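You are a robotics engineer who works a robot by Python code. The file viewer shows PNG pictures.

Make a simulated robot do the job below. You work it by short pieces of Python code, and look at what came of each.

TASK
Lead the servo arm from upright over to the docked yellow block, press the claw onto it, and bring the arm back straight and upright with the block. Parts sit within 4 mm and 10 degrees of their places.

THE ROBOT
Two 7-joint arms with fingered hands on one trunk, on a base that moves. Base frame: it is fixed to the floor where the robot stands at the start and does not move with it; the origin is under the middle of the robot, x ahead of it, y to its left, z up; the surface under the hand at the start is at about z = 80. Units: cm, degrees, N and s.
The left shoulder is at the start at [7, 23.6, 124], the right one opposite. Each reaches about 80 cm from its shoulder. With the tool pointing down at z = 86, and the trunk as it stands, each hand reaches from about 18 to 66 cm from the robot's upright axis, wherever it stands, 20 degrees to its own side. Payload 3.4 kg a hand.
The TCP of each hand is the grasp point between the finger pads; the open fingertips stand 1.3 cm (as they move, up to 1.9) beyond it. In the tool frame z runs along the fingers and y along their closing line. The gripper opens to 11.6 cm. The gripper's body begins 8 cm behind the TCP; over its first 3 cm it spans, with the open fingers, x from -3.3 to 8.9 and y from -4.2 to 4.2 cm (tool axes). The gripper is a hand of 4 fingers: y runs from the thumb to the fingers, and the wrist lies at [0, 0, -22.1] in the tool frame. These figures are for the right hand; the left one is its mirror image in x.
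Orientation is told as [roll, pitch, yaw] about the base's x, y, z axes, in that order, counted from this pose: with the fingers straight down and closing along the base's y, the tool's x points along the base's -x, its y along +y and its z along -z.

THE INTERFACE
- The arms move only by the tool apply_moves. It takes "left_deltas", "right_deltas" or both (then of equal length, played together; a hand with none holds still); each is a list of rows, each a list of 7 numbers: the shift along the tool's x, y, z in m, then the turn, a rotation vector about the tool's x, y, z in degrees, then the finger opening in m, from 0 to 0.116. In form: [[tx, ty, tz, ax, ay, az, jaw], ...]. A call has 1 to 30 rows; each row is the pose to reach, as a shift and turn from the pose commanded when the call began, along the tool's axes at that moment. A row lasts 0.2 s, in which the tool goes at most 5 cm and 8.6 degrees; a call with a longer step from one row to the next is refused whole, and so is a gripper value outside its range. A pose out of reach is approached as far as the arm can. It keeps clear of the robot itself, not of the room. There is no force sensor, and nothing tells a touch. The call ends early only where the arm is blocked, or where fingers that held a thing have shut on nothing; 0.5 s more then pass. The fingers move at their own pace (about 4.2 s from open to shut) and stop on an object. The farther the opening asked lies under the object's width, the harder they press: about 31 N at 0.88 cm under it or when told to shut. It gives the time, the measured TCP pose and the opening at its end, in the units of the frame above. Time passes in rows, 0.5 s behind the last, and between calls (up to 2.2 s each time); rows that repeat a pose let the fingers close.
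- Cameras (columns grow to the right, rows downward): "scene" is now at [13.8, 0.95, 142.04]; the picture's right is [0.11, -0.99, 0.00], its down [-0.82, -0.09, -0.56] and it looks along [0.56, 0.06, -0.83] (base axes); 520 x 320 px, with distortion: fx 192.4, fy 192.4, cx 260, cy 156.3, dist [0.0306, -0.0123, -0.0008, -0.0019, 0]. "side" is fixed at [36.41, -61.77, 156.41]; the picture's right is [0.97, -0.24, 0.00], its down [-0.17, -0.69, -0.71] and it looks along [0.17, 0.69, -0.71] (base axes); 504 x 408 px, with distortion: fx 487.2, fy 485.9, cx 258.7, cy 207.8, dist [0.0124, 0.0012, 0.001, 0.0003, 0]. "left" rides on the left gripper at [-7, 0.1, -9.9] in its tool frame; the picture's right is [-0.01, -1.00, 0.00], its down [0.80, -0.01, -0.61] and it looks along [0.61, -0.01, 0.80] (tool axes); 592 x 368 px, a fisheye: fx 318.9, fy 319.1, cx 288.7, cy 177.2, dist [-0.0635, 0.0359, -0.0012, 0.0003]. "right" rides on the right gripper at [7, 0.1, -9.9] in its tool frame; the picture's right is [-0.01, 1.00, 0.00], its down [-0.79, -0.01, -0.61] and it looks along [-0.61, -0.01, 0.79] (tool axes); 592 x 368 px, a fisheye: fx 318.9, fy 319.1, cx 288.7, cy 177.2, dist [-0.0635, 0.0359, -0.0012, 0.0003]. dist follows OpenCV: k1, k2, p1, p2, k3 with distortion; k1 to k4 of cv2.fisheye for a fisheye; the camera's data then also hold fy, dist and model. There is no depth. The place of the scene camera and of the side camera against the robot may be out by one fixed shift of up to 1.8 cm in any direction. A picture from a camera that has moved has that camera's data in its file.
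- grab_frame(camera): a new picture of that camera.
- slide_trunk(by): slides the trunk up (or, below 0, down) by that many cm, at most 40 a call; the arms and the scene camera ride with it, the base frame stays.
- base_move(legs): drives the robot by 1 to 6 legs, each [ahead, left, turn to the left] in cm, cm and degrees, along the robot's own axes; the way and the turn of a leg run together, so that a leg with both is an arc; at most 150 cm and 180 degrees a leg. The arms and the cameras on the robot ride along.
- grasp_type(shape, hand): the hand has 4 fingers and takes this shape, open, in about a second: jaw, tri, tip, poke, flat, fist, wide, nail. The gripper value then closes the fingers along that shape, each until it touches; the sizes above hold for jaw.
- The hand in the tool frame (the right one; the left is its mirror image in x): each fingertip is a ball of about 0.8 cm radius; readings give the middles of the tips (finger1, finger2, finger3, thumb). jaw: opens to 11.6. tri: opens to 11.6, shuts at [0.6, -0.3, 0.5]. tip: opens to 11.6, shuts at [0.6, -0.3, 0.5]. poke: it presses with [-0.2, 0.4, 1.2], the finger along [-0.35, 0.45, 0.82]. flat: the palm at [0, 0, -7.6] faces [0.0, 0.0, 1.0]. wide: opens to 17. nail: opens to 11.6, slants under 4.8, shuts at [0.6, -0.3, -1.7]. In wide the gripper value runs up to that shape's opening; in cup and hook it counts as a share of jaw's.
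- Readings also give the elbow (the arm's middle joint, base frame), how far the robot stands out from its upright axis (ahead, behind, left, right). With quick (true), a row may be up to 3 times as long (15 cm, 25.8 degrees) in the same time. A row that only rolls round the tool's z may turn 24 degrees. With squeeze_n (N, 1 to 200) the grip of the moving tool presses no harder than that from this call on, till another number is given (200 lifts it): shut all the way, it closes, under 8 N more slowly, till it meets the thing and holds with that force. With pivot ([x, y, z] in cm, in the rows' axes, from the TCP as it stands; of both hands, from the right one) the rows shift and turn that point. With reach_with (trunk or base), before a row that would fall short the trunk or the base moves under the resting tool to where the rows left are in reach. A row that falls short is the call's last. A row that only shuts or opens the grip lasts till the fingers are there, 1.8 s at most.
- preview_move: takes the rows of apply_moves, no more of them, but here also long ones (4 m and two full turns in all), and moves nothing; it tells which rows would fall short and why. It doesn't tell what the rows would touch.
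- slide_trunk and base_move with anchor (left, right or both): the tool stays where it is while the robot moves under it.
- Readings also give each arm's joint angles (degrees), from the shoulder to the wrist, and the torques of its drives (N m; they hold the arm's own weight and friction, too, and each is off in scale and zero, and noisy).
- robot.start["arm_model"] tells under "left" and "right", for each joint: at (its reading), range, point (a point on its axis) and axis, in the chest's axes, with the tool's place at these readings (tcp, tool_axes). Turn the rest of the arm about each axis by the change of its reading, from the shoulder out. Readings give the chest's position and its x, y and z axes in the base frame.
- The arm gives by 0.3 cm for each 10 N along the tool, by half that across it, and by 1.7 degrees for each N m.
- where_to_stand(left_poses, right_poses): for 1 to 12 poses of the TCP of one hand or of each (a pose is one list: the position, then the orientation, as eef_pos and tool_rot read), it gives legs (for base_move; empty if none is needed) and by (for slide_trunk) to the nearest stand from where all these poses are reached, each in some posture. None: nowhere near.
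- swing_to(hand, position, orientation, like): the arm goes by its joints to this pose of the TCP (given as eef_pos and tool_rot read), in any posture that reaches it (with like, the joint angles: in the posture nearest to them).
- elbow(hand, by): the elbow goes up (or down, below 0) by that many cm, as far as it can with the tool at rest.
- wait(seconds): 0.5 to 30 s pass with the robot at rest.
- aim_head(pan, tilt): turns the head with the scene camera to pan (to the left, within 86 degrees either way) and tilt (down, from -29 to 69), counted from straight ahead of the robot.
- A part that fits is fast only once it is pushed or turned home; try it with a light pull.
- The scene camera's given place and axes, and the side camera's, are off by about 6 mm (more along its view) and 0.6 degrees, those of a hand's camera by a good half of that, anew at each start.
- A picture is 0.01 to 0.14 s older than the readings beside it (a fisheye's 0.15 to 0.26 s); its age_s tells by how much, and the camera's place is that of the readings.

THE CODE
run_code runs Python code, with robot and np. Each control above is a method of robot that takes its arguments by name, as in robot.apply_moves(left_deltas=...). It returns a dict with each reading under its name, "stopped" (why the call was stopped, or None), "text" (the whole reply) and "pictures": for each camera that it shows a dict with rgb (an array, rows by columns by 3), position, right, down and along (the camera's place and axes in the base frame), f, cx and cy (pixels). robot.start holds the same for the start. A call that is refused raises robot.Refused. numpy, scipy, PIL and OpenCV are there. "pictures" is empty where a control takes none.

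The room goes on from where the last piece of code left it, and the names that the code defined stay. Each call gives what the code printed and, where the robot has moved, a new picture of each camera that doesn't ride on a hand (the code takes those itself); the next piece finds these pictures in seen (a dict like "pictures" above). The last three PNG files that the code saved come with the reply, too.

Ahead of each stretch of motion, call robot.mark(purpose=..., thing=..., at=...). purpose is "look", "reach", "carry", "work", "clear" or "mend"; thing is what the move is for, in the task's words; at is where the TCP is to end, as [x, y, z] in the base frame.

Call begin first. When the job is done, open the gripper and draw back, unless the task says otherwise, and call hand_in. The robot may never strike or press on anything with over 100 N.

Request:
begin()

```text
The code runs in /workdir/runs/start0.
time_s: 0.0
left_eef_pos: [35.37, 20.9, 108.85]
left_tool_rot: [0.0, 0.1, 0.0]
left_grip_width: 11.6
left_shape: jaw
left_fingertips: [[-1.91, 6.51, 0.52], [1.88, 6.56, 0.51], [1.87, -6.6, 0.55], [-1.89, -6.63, 0.49]]
left_joint angles: [76.2, 62.5, -60.4, 131.4, -83.2, 107.1, -21.8]
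left_joint torques: [7.97, 1.68, 5.24, -0.56, -0.05, 0.04, 0.08]
left_elbow: [21.74, 46.62, 121.92]
right_eef_pos: [41.03, -15.38, 106.54]
right_tool_rot: [0.1, 0.2, 0.0]
right_grip_width: 11.59
right_shape: jaw
right_fingertips: [[1.85, 6.68, 0.48], [-1.91, 6.63, 0.47], [-1.98, -6.64, 0.48], [1.9, -6.61, 0.54]]
right_joint angles: [65.1, 41.6, -53.4, 117.1, -98.8, 115.1, 157.6]
right_joint torques: [10.49, 1.19, 4.94, 0.95, 0.07, -0.01, 0.05]
right_elbow: [27.46, -39.88, 116.48]
trunk travel left (down, up): [-74.7, 19.3]
robot x, y, heading: [0.01, 0.12, -0.2]
stands out: [45.7, 26.3, 53.6, 47.3]
chest position: [0.19, 0.07, 124.08]
chest axes: [[1.0, 0.0, -0.0025], [0.0, 1.0, -0.0003], [0.0025, 0.0003, 1.0]]
head pan, tilt: [6.1, 55.6]
at 0 s; pictures: scene, side
```

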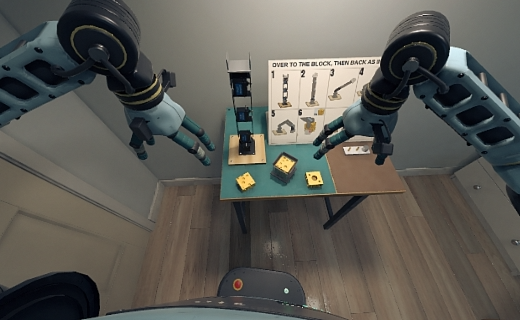

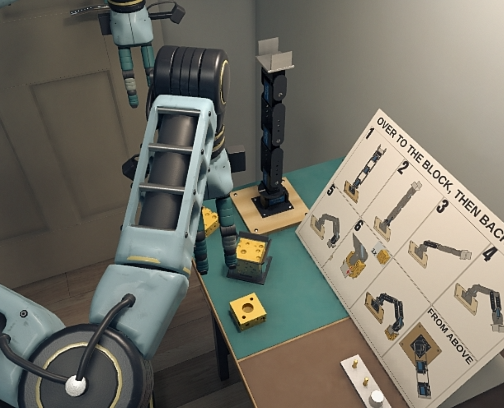

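```python
from PIL import Image
import cv2, json
print(robot.start.keys())
for k,v in robot.start.items():
    if k not in('pictures',): print(k, v)
P={}
for c in ['scene','side','left','right']:
    r=robot.grab_frame(camera=c)
    p=r['pictures'][c]; P[c]=p
    print(c,{k:v for k,v in p.items() if k!='rgb'})
def up(p,name,s=3,box=None):
    im=Image.fromarray(p['rgb'])
    if box: im=im.crop(box)
    im=im.resize((im.width*s,im.height*s),Image.LANCZOS); im.save(name)
up(P['side'],'side.png');up(P['left'],'left.png',2);up(P['right'],'right.png',2)
```

```text
dict_keys(['stopped', 'text', 'time_s', 'left_eef_pos', 'left_tool_rot', 'left_grip_width', 'left_shape', 'left_fingertips', 'left_joint angles', 'left_joint torques', 'left_elbow', 'right_eef_pos', 'right_tool_rot', 'right_grip_width', 'right_shape', 'right_fingertips', 'right_joint angles', 'right_joint torques', 'right_elbow', 'trunk travel left (down, up)', 'robot x, y, heading', 'stands out', 'chest position', 'chest axes', 'head pan, tilt', 'pictures', 'arm_model'])
stopped None
text time_s: 0.0
left_eef_pos: [35.37, 20.9, 108.85]
left_tool_rot: [0.0, 0.1, 0.0]
left_grip_width: 11.6
left_shape: jaw
left_fingertips: [[-1.91, 6.51, 0.52], [1.88, 6.56, 0.51], [1.87, -6.6, 0.55], [-1.89, -6.63, 0.49]]
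left_joint angles: [76.2, 62.5, -60.4, 131.4, -83.2, 107.1, -21.8]
left_joint torques: [7.97, 1.68, 5.24, -0.56, -0.05, 0.04, 0.08]
left_elbow: [21.74, 46.62, 121.92]
right_eef_pos: [41.03, -15.38, 106.54]
right_tool_rot: [0.1, 0.2, 0.0]
right_grip_width: 11.59
right_shape: jaw
right_fingertips: [[1.85, 6.68, 0.48], [-1.91, 6.63, 0.47], [-1.98, -6.64, 0.48], [1.9, -6.61, 0.54]]
right_joint angles: [65.1, 41.6, -53.4, 117.1, -98.8, 115.1, 157.6]
right_joint torques: [10.49, 1.19, 4.94, 0.95, 0.07, -0.01, 0.05]
right_elbow: [27.46, -39.88, 116.48]
trunk travel left (down, up): [-74.7, 19.3]
robot x, y, heading: [0.01, 0.12, -0.2]
stands out: [45.7, 26.3, 53.6, 47.3]
chest position: [0.19, 0.07, 124.08]
chest axes: [[1.0, 0.0, -0.0025], [0.0, 1.0, -0.0003], [0.0025, 0.0003, 1.0]]
head pan, tilt: [6.1, 55.6]
time_s 0.0
left_eef_pos [35.37, 20.9, 108.85]
left_tool_rot [0.0, 0.1, 0.0]
left_grip_width 11.6
left_shape jaw
left_fingertips [[-1.91, 6.51, 0.52], [1.88, 6.56, 0.51], [1.87, -6.6, 0.55], [-1.89, -6.63, 0.49]]
left_joint angles [76.2, 62.5, -60.4, 131.4, -83.2, 107.1, -21.8]
left_joint torques [7.97, 1.68, 5.24, -0.56, -0.05, 0.04, 0.08]
left_elbow [21.74, 46.62, 121.92]
right_eef_pos [41.03, -15.38, 106.54]
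right_tool_rot [0.1, 0.2, 0.0]
right_grip_width 11.59
right_shape jaw
right_fingertips [[1.85, 6.68, 0.48], [-1.91, 6.63, 0.47], [-1.98, -6.64, 0.48], [1.9, -6.61, 0.54]]
right_joint angles [65.1, 41.6, -53.4, 117.1, -98.8, 115.1, 157.6]
right_joint torques [10.49, 1.19, 4.94, 0.95, 0.07, -0.01, 0.05]
right_elbow [27.46, -39.88, 116.48]
trunk travel left (down, up) [-74.7, 19.3]
robot x, y, heading [0.01, 0.12, -0.2]
stands out [45.7, 26.3, 53.6, 47.3]
chest position [0.19, 0.07, 124.08]
chest axes [[1.0, 0.0, -0.0025], [0.0, 1.0, -0.0003], [0.0025, 0.0003, 1.0]]
head pan, tilt [6.1, 55.6]
arm_model {'left': {'at': [76.23, 62.51, -60.36, 131.36, -83.24, 107.15, -21.76], 'range': [[-66.0, 170.0], [-23.0, 147.0], [-147.0, 147.0], [2.0, 144.0], [-164.0, 164.0], [-115.0, 115.0], [-172.0, 172.0]], 'point': [[6.69, 16.88, 0.03], [6.69, 23.57, 0.03], [10.37, 30.85, -0.86], [21.44, 46.69, -2.08], [27.48, 39.22, 1.13], [34.78, 20.9, 7.24], [34.8, 20.91, 1.74]], 'axis': [[0.0, -1.0, -0.0003], [0.2356, -0.0003, 0.9718], [-0.4486, -0.8871, 0.1085], [0.2215, -0.228, -0.9481], [-0.3536, 0.8874, -0.2959], [0.9286, 0.3712, 0.0035], [-0.0037, -0.0003, 1.0]], 'slides': [False, False, False, False, False, False, False], 'tcp': [34.86, 20.91, -14.91], 'tool_axes': [[-1.0, -0.0005, -0.0037], [-0.0005, 1.0, 0.0002], [0.0037, 0.0003, -1.0]]}, 'right': {'at': [65.06, 41.58, -53.37, 117.11, -98.77, 115.14, 157.58], 'range': [[-66.0, 170.0], [-23.0, 147.0], [-147.0, 147.0], [2.0, 144.0], [-164.0, 164.0], [-115.0, 115.0], [-172.0, 172.0]], 'point': [[6.69, -16.95, 0.02], [6.69, -23.64, 0.02], [12.27, -29.09, -2.56], [27.37, -40.07, -7.65], [33.4, -32.86, -3.9], [40.49, -15.59, 4.9], [40.51, -15.59, -0.6]], 'axis': [[0.0, -1.0, -0.0003], [-0.4194, 0.0003, -0.9078], [0.679, -0.6636, -0.3139], [-0.0229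, -0.4465, 0.8945], [0.3437, 0.8367, 0.4265], [-0.9244, 0.3815, -0.0036], [0.004, 0.0003, -1.0]], 'slides': [False, False, False, False, False, False, False], 'tcp': [40.58, -15.58, -17.24], 'tool_axes': [[-1.0, 0.0001, -0.004], [0.0001, 1.0, 0.0003], [0.004, 0.0003, -1.0]]}}
scene {'position': array([ 13.8 ,   0.95, 142.04]), 'right': array([ 0.1065, -0.9943,  0.    ]), 'down': array([-0.8213, -0.088 , -0.5636]), 'along': array([ 0.5604,  0.06  , -0.826 ]), 'f': 192.4, 'cx': 260.0, 'cy': 156.3, 'fy': 192.4, 'dist': array([ 0.0306, -0.0123, -0.0008, -0.0019,  0.    ]), 'model': 'radial', 'age_s': 0.023}
side {'position': array([ 36.41, -61.77, 156.41]), 'right': array([ 0.9707, -0.2402,  0.    ]), 'down': array([-0.1697, -0.6858, -0.7077]), 'along': array([ 0.17  ,  0.687 , -0.7065]), 'f': 487.2, 'cx': 258.7, 'cy': 207.8, 'fy': 485.9, 'dist': array([0.0124, 0.0012, 0.001 , 0.0003, 0.    ]), 'model': 'radial', 'age_s': 0.031}
left {'position': array([ 42.45,  21.01, 118.76]), 'right': array([ 0.0094, -1.    ,  0.0021]), 'down': array([-0.7938, -0.0062,  0.6082]), 'along': array([-0.6081, -0.0073, -0.7938]), 'f': 318.9, 'cx': 288.7, 'cy': 177.2, 'fy': 319.1, 'dist': array([-0.0635,  0.0359, -0.0012,  0.0003]), 'model': 'fisheye', 'age_s': 0.212}
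right {'position': array([ 34.14, -15.27, 116.42]), 'right': array([7.1e-03, 1.0e+00, 2.0e-04]), 'down': array([ 0.7957, -0.0058,  0.6056]), 'along': array([ 0.6056, -0.0041, -0.7958]), 'f': 318.9, 'cx': 288.7, 'cy': 177.2, 'fy': 319.1, 'dist': array([-0.0635,  0.0359, -0.0012,  0.0003]), 'model': 'fisheye', 'age_s': 0.199}
at 0 s; pictures: side.png, left.png, right.png
```

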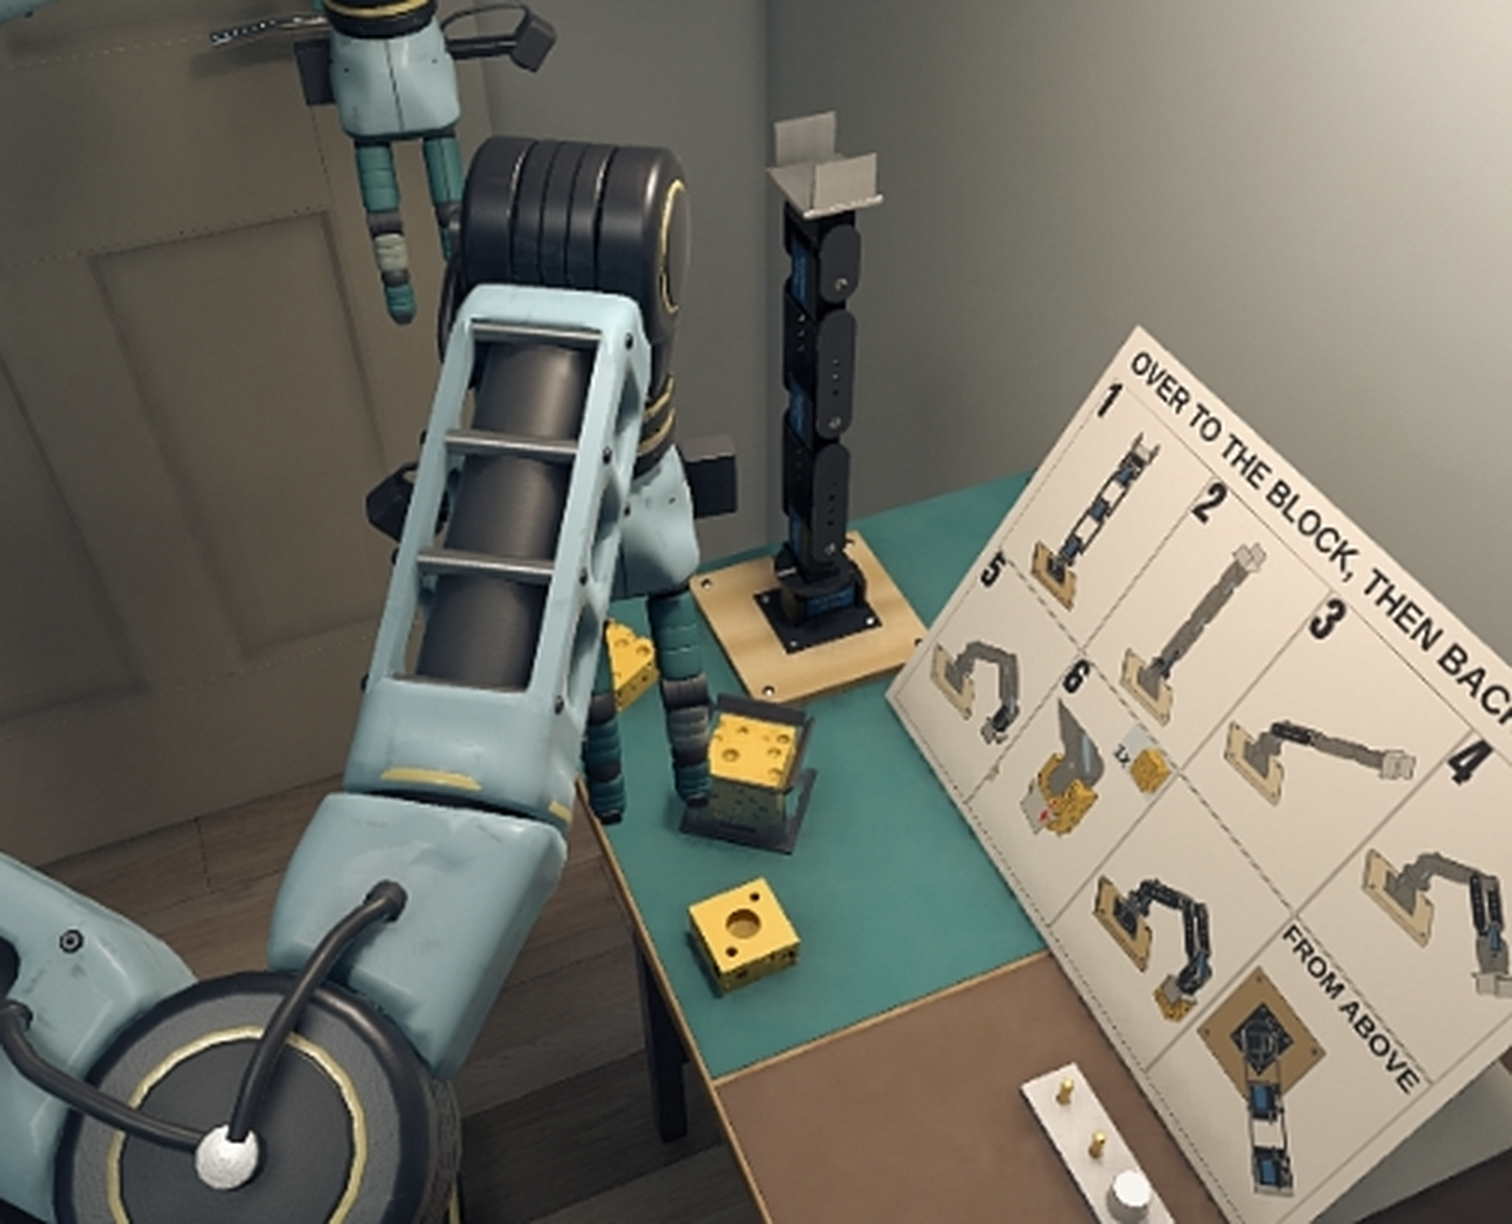

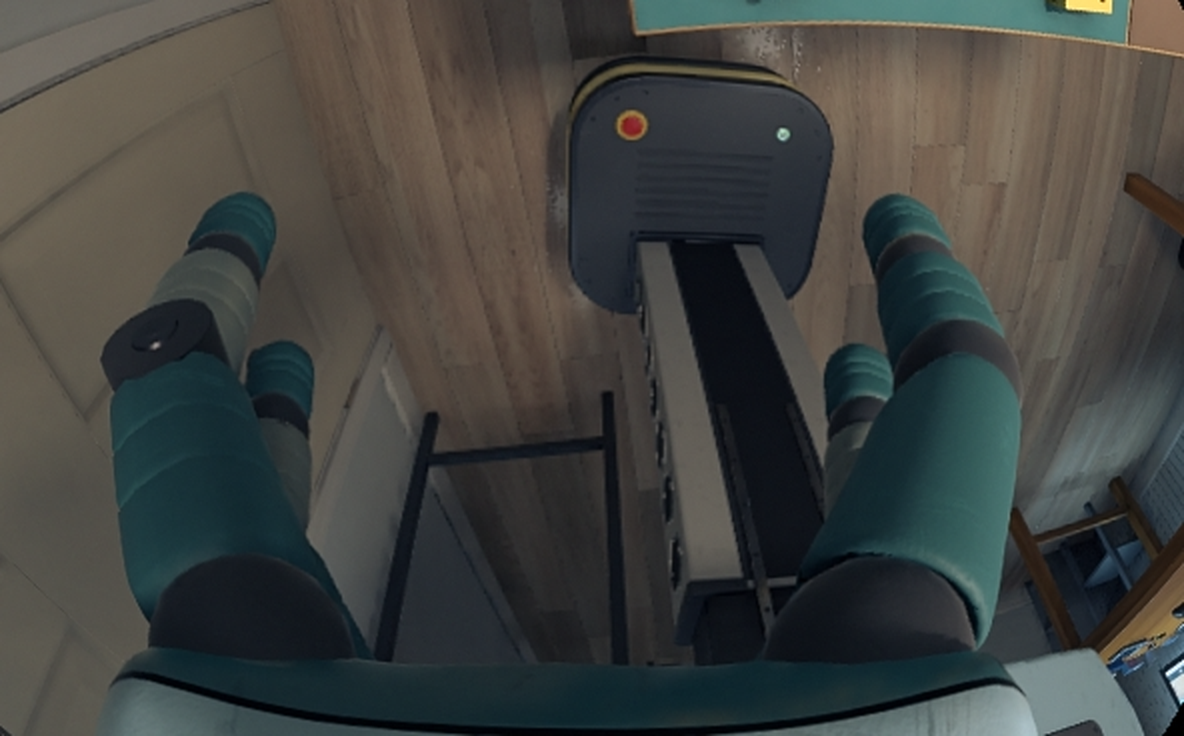

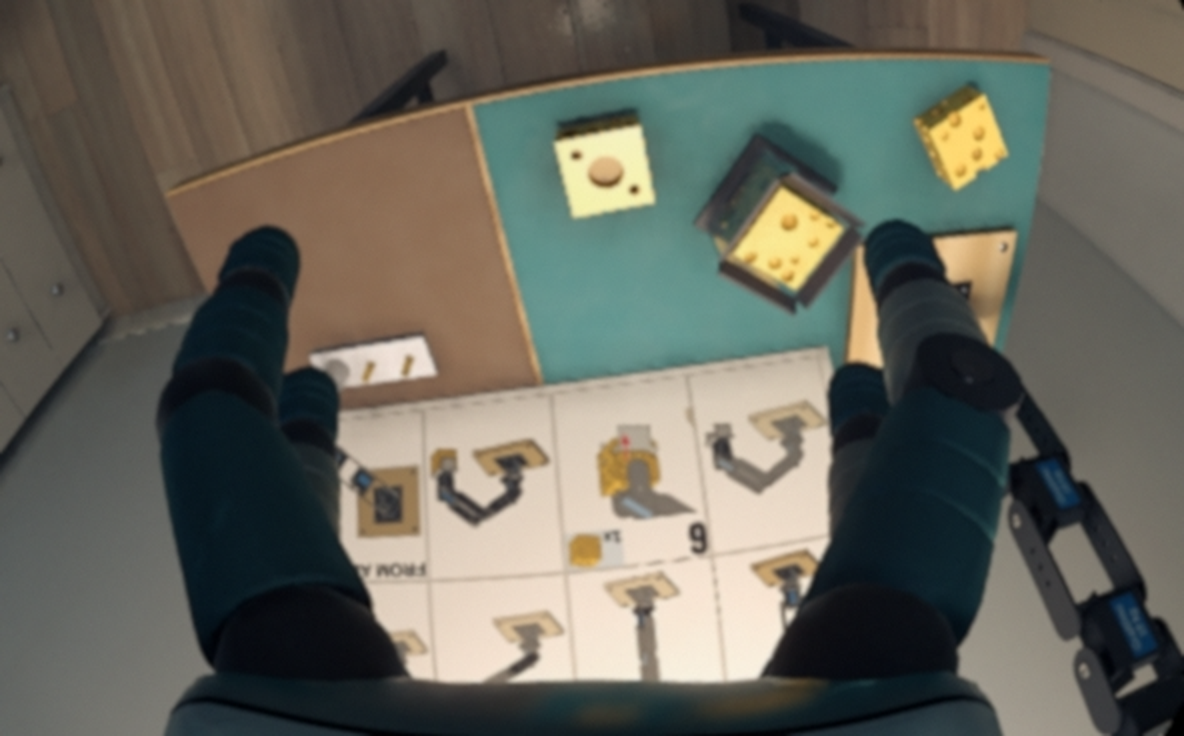

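```python
def avg(c,n=8):
    a=[]
    for i in range(n):
        p=robot.grab_frame(camera=c)['pictures'][c]; a.append(p['rgb'].astype(float))
    p=dict(p); p['rgb']=np.clip(np.mean(a,0),0,255).round().astype(np.uint8); p['std']=np.std(a,0).mean()
    return p
for c in ['scene','side','right']:
    P[c]=avg(c); print(P[c]['std'])
up(P['scene'],'a.png',7,(200,40,400,210))
up(P['side'],'b.png',6,(290,100,504,408))
up(P['side'],'c.png',6,(190,20,330,340))
```

```text
0.69681110670342
0.6905247588008047
3.424123595602974
at 0 s; pictures: a.png, b.png, c.png
```

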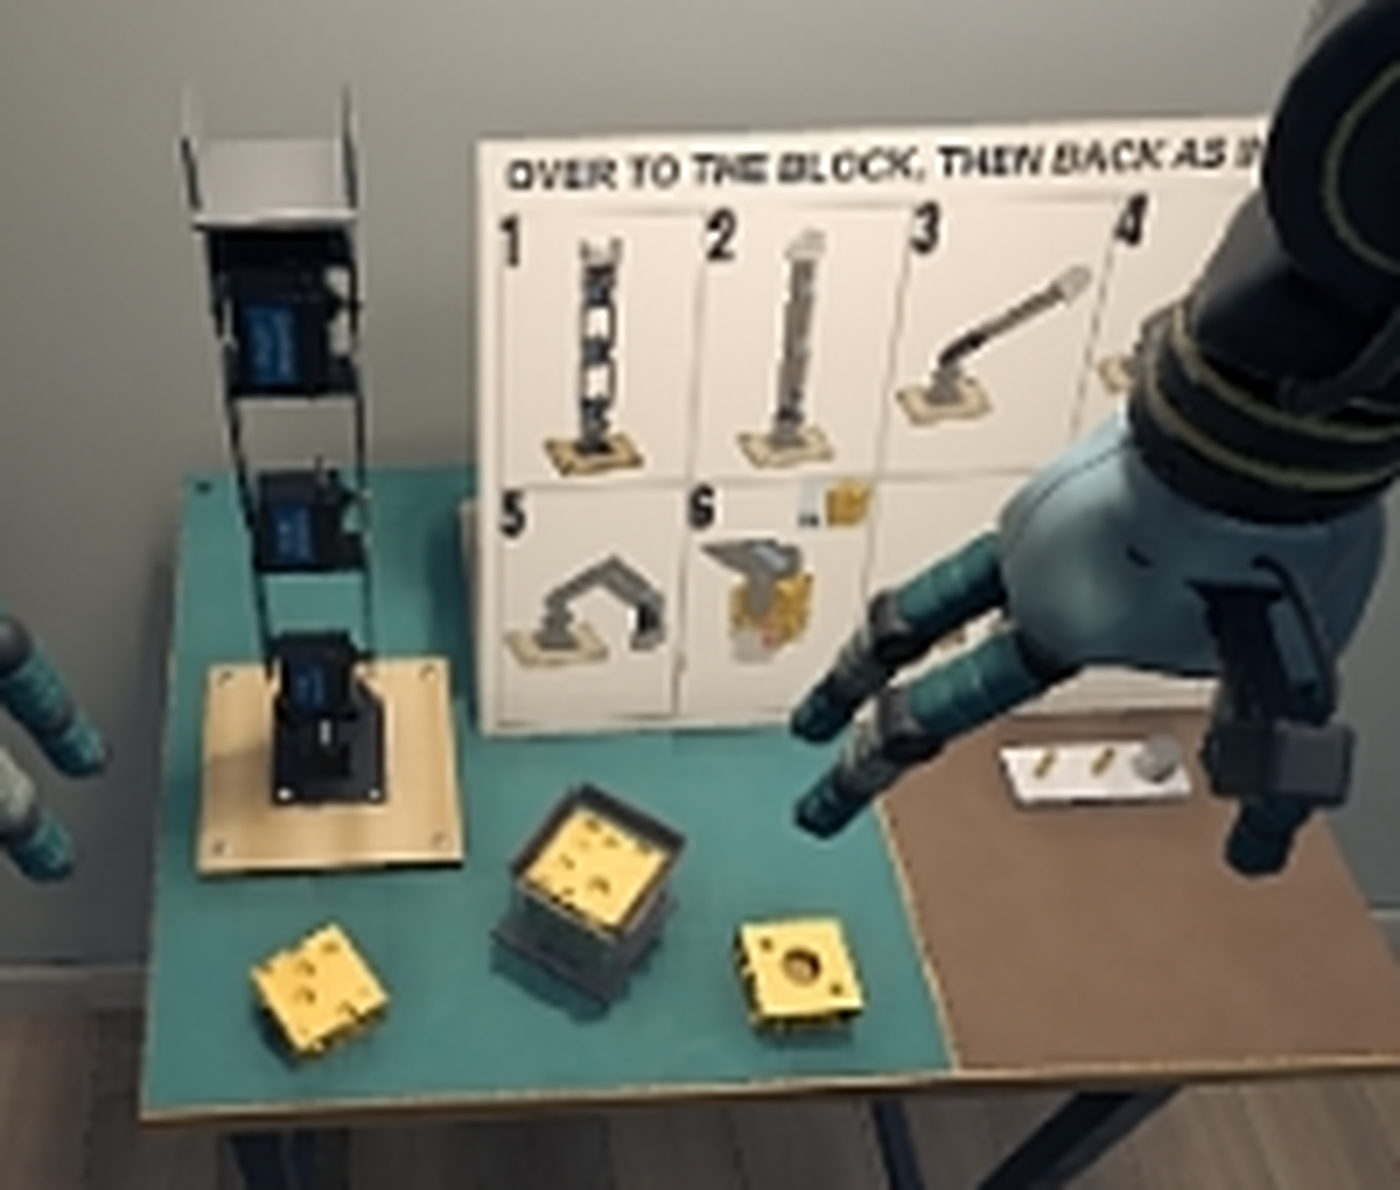

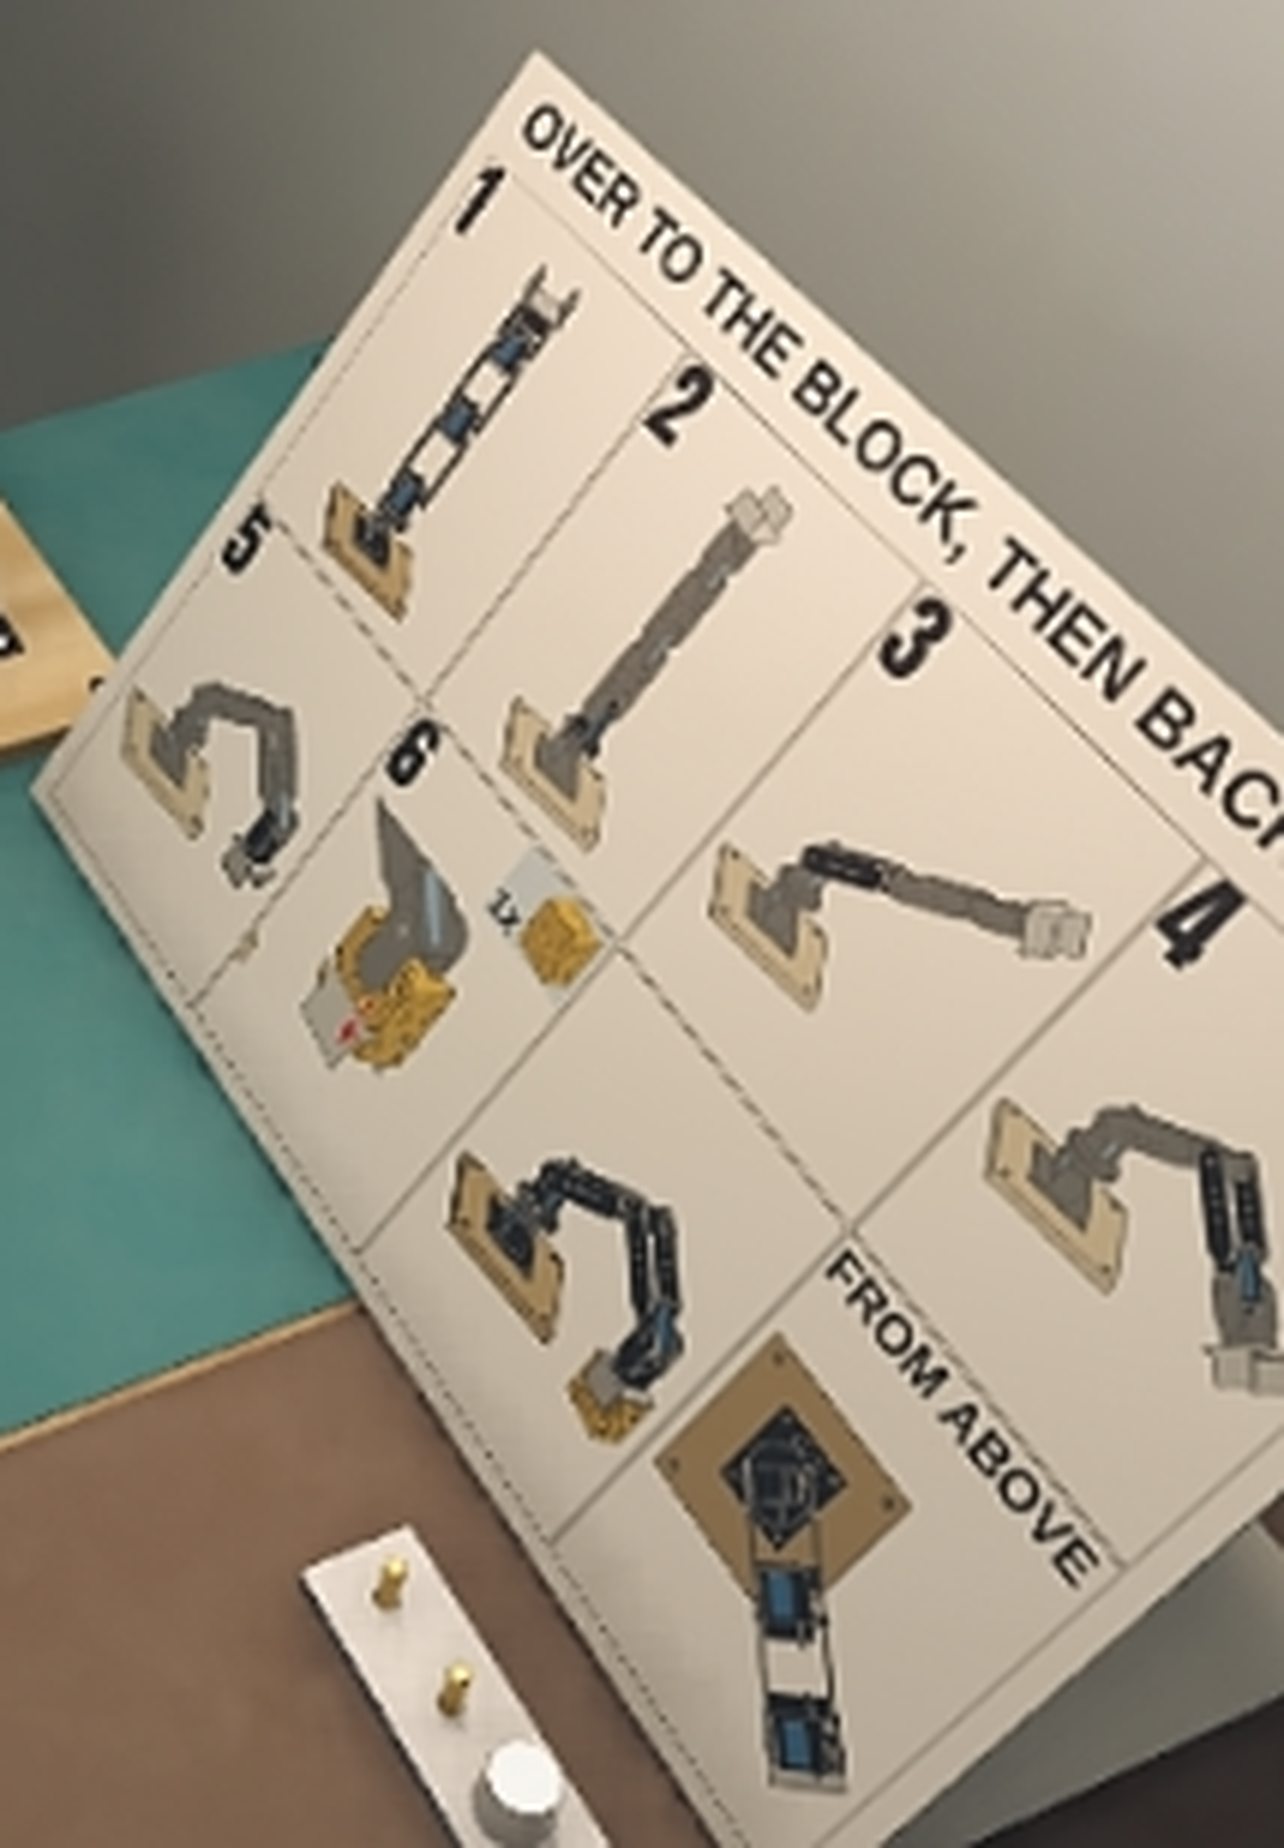

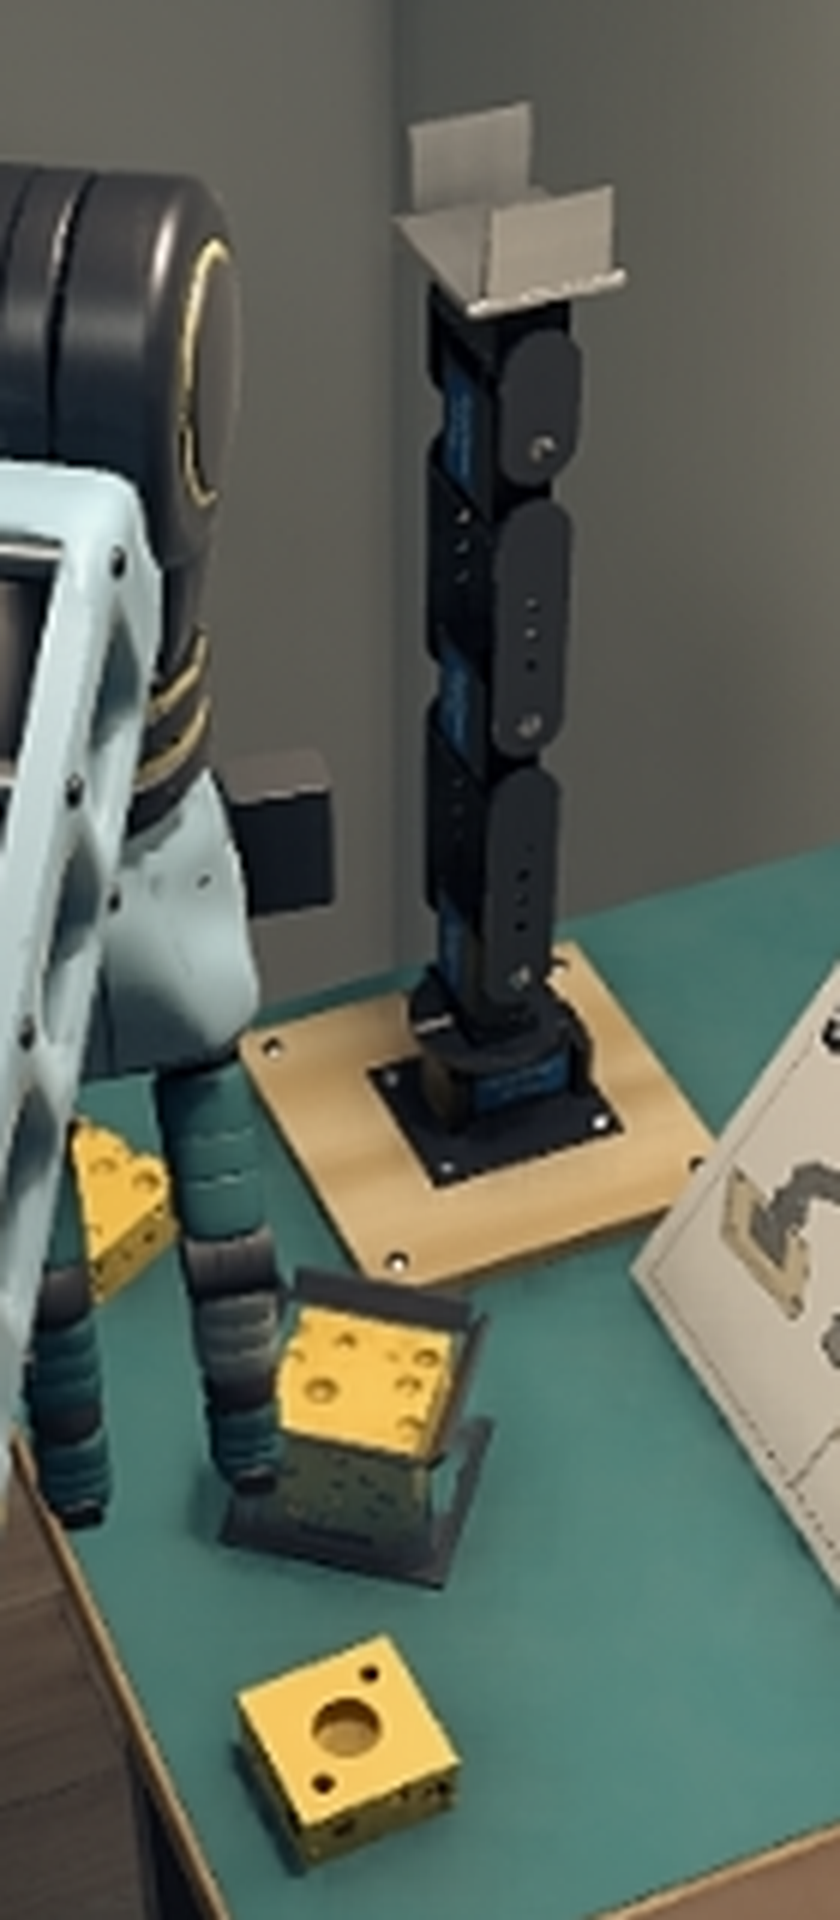

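```python
from scipy.spatial.transform import Rotation as Rot
from scipy.optimize import least_squares
np.set_printoptions(precision=2,suppress=True,linewidth=150)
def Kof(p): return np.array([[p['f'],0,p['cx']],[0,p.get('fy',p['f']),p['cy']],[0,0,1.]])
def Rof(p):
    R=np.array([p['right'],p['down'],p['along']],float).T
    u,s,vt=np.linalg.svd(R); return u@vt
def ray(p,uv):
    uv=np.array(uv,float).reshape(-1,1,2)
    if p['model']=='fisheye': n=cv2.fisheye.undistortPoints(uv,Kof(p),np.array(p['dist'],float))
    else: n=cv2.undistortPoints(uv,Kof(p),np.array(p['dist'],float))
    n=n.reshape(-1,2); d=np.c_[n,np.ones(len(n))]@Rof(p).T
    d/=np.linalg.norm(d,axis=1)[:,None]
    return d if len(d)>1 else d[0]
def proj(p,X):
    X=np.array(X,float); one=X.ndim==1; X=X.reshape(-1,3)
    c=(X-p['position'])@Rof(p); k=p['dist']
    if p['model']=='fisheye':
        r=np.hypot(c[:,0],c[:,1]); th=np.arctan2(r,c[:,2])
        td=th*(1+k[0]*th**2+k[1]*th**4+k[2]*th**6+k[3]*th**8)
        x=c[:,0]/np.maximum(r,1e-9)*td; y=c[:,1]/np.maximum(r,1e-9)*td
    else:
        a=c[:,0]/c[:,2]; b=c[:,1]/c[:,2]; r2=a*a+b*b; m=1+k[0]*r2+k[1]*r2**2+k[4]*r2**3
        x=a*m+2*k[2]*a*b+k[3]*(r2+2*a*a); y=b*m+k[2]*(r2+2*b*b)+2*k[3]*a*b
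    o=np.c_[x*p['f']+p['cx'],y*p.get('fy',p['f'])+p['cy']]
    return o[0] if one else o
def onz(p,uv,z):
    d=ray(p,uv); o=np.array(p['position']); 
    if d.ndim==1: return o+d*(z-o[2])/d[2]
    return o+d*((z-o[2])/d[:,2])[:,None]
def tri(obs):
    A=np.zeros((3,3));b=np.zeros(3)
    for p,uv in obs:
        d=ray(p,uv);M=np.eye(3)-np.outer(d,d);A+=M;b+=M@p['position']
    X=np.linalg.solve(A,b)
    return X,[round(float(np.linalg.norm(np.cross(X-p['position'],ray(p,uv)))),2) for p,uv in obs]
def Z(x,y,s,box): return ((x+.5)/s-.5+box[0],(y+.5)/s-.5+box[1])
A=lambda x,y:(P['scene'],Z(x,y,7,(200,40)))
C=lambda x,y:(P['side'],Z(x,y,6,(190,20)))
B=lambda x,y:(P['side'],Z(x,y,6,(290,100)))
Rr=lambda x,y:(P['right'],Z(x,y,2,(0,0)))
F={'screw near left':[A(219,848),C(273,1048),Rr(1004,246)],
'screw near right':[A(440,838),C(399,1261)],
'screw far right':[A(428,671),C(697,1164)],
'bolt nl':[A(285,794),C(391,1078)],'bolt nr':[A(376,795),C(446,1168)],
'claw nl':[A(192,218),C(396,219)],'claw nr':[A(355,214),C(472,308)],'claw fr':[A(348,140),C(626,273)],
'hole':[A(801,966),C(347,1727),Rr(605,171)],
'poster bl':[A(483,735),B(33,793),Rr(826,348)],
'poster tl':[A(478,143),B(535,50)],
'dockhole':[A(599,884),C(321,1388),Rr(790,222)]}
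for k,o in F.items(): print(k,*tri(o))
up(P['right'],'a.png',8,(330,40,460,170))
up(P['right'],'b.png',5,(150,160,430,350))
up(P['right'],'c.png',6,(470,170,592,368))
```

```text
screw near left [50.51 15.39 82.58] [0.52, 0.37, 0.38]
screw near right [52.38  4.07 82.79] [0.35, 0.35]
screw far right [63.59  5.89 82.98] [0.33, 0.33]
bolt nl [54.12 12.57 83.12] [0.32, 0.32]
bolt nr [54.9   7.82 82.84] [0.21, 0.21]
claw nl [ 54.34  12.95 116.19] [0.02, 0.02]
claw nr [ 55.18   7.64 116.19] [0.01, 0.01]
claw fr [ 59.79   8.52 116.11] [0.06, 0.06]
hole [ 46.46 -14.09  83.41] [0.27, 0.46, 0.26]
poster bl [60.21  2.46 81.73] [0.37, 0.25, 0.14]
poster tl [ 74.9    4.91 107.74] [0.01, 0.01]
dockhole [47.96 -4.01 86.67] [0.4, 0.38, 0.02]
at 0 s; pictures: a.png, b.png, c.png
```

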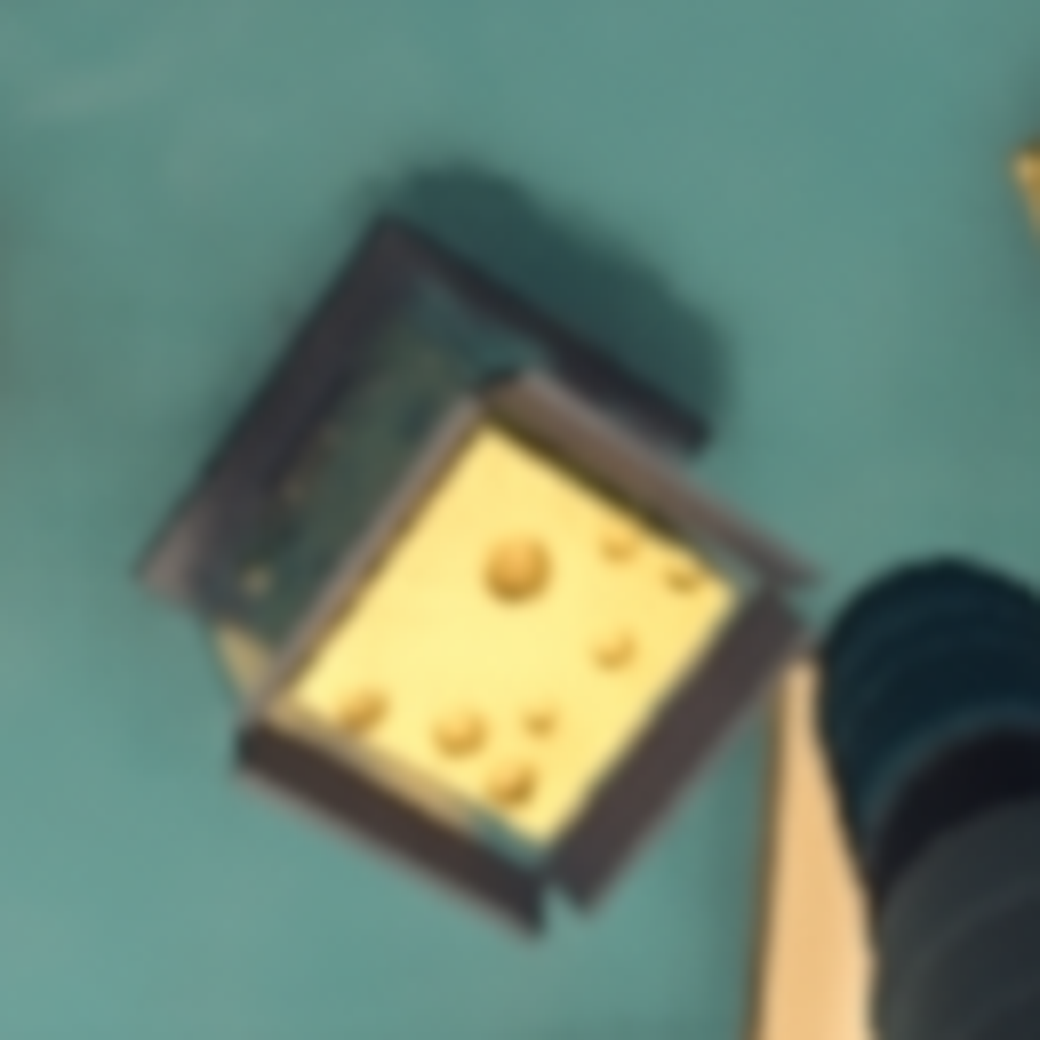

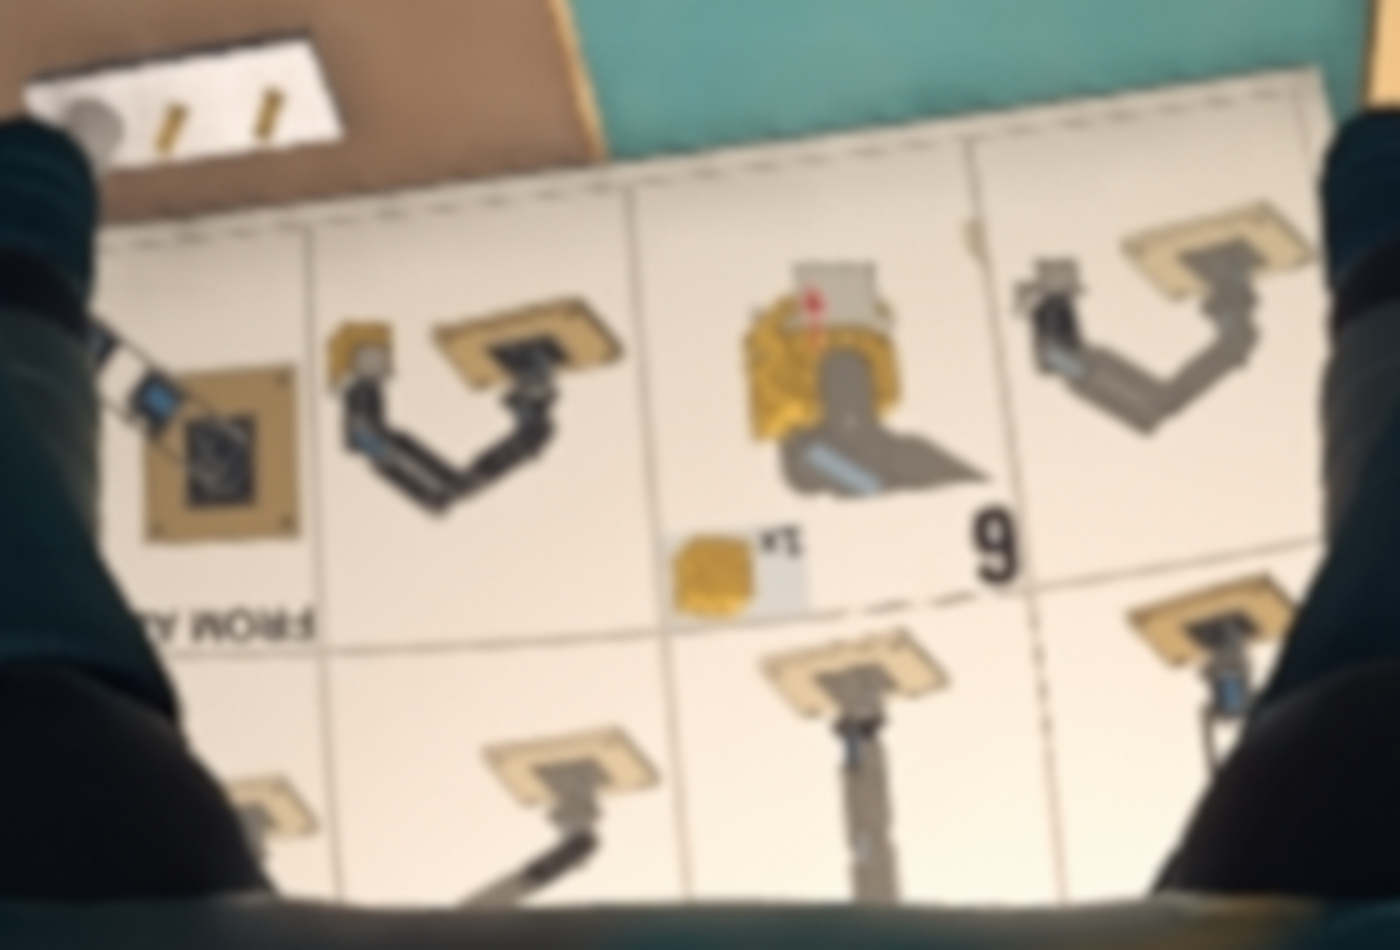

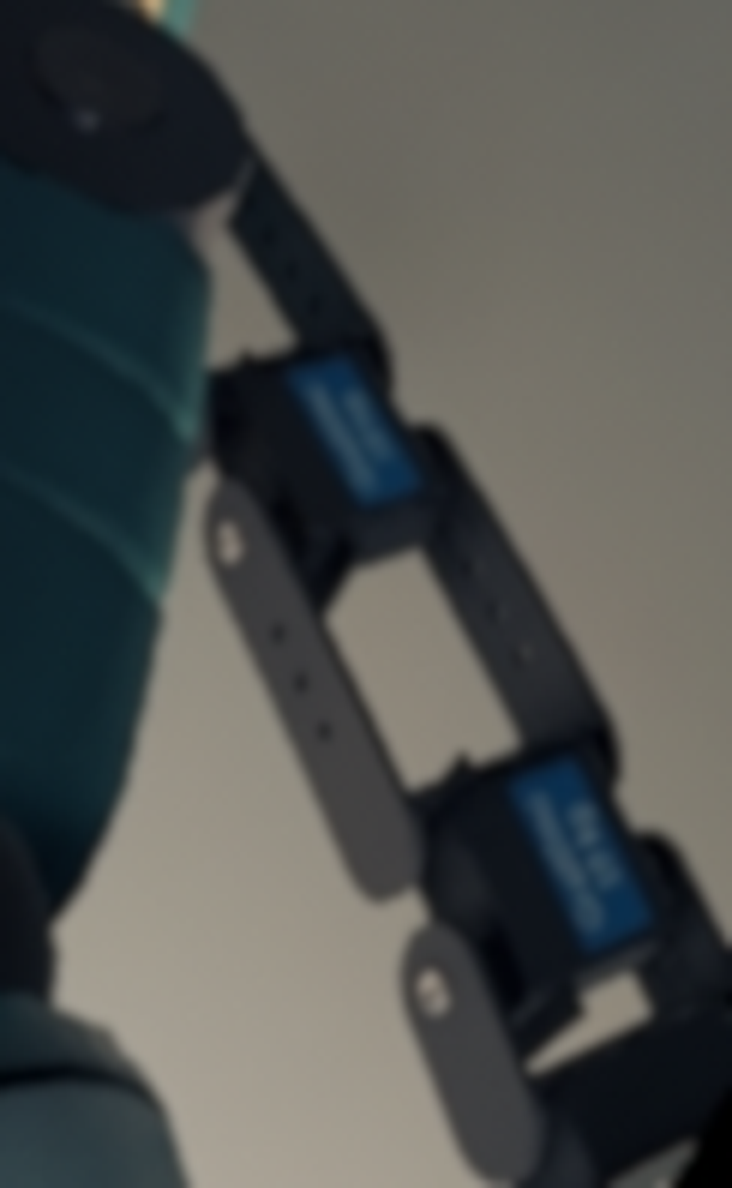

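```python
bl=np.array([60.21,2.46,81.73]); tl=np.array([74.9,4.91,107.74])
v=(tl-bl); Hh=np.linalg.norm(v); v/=Hh
a=np.radians(9.3); u=np.array([np.sin(a),-np.cos(a),0])
def rect(p,o,u,v,ur,vr,s):
    U,V=np.meshgrid(np.arange(ur[0],ur[1],1/s),np.arange(vr[1],vr[0],-1/s))
    X=o+U[...,None]*u+V[...,None]*v
    q=proj(p,X.reshape(-1,3)).reshape(U.shape+(2,)).astype(np.float32)
    return cv2.remap(p['rgb'],q[...,0],q[...,1],cv2.INTER_LANCZOS4)
Image.fromarray(rect(P['side'],bl,u,v,(-1,45),(-1,31),40)).save('a.png')
up(P['scene'],'b.png',8,(110,90,240,180))
up(P['scene'],'c.png',8,(290,90,420,180))
```

```text
at 0 s; pictures: a.png, b.png, c.png
```

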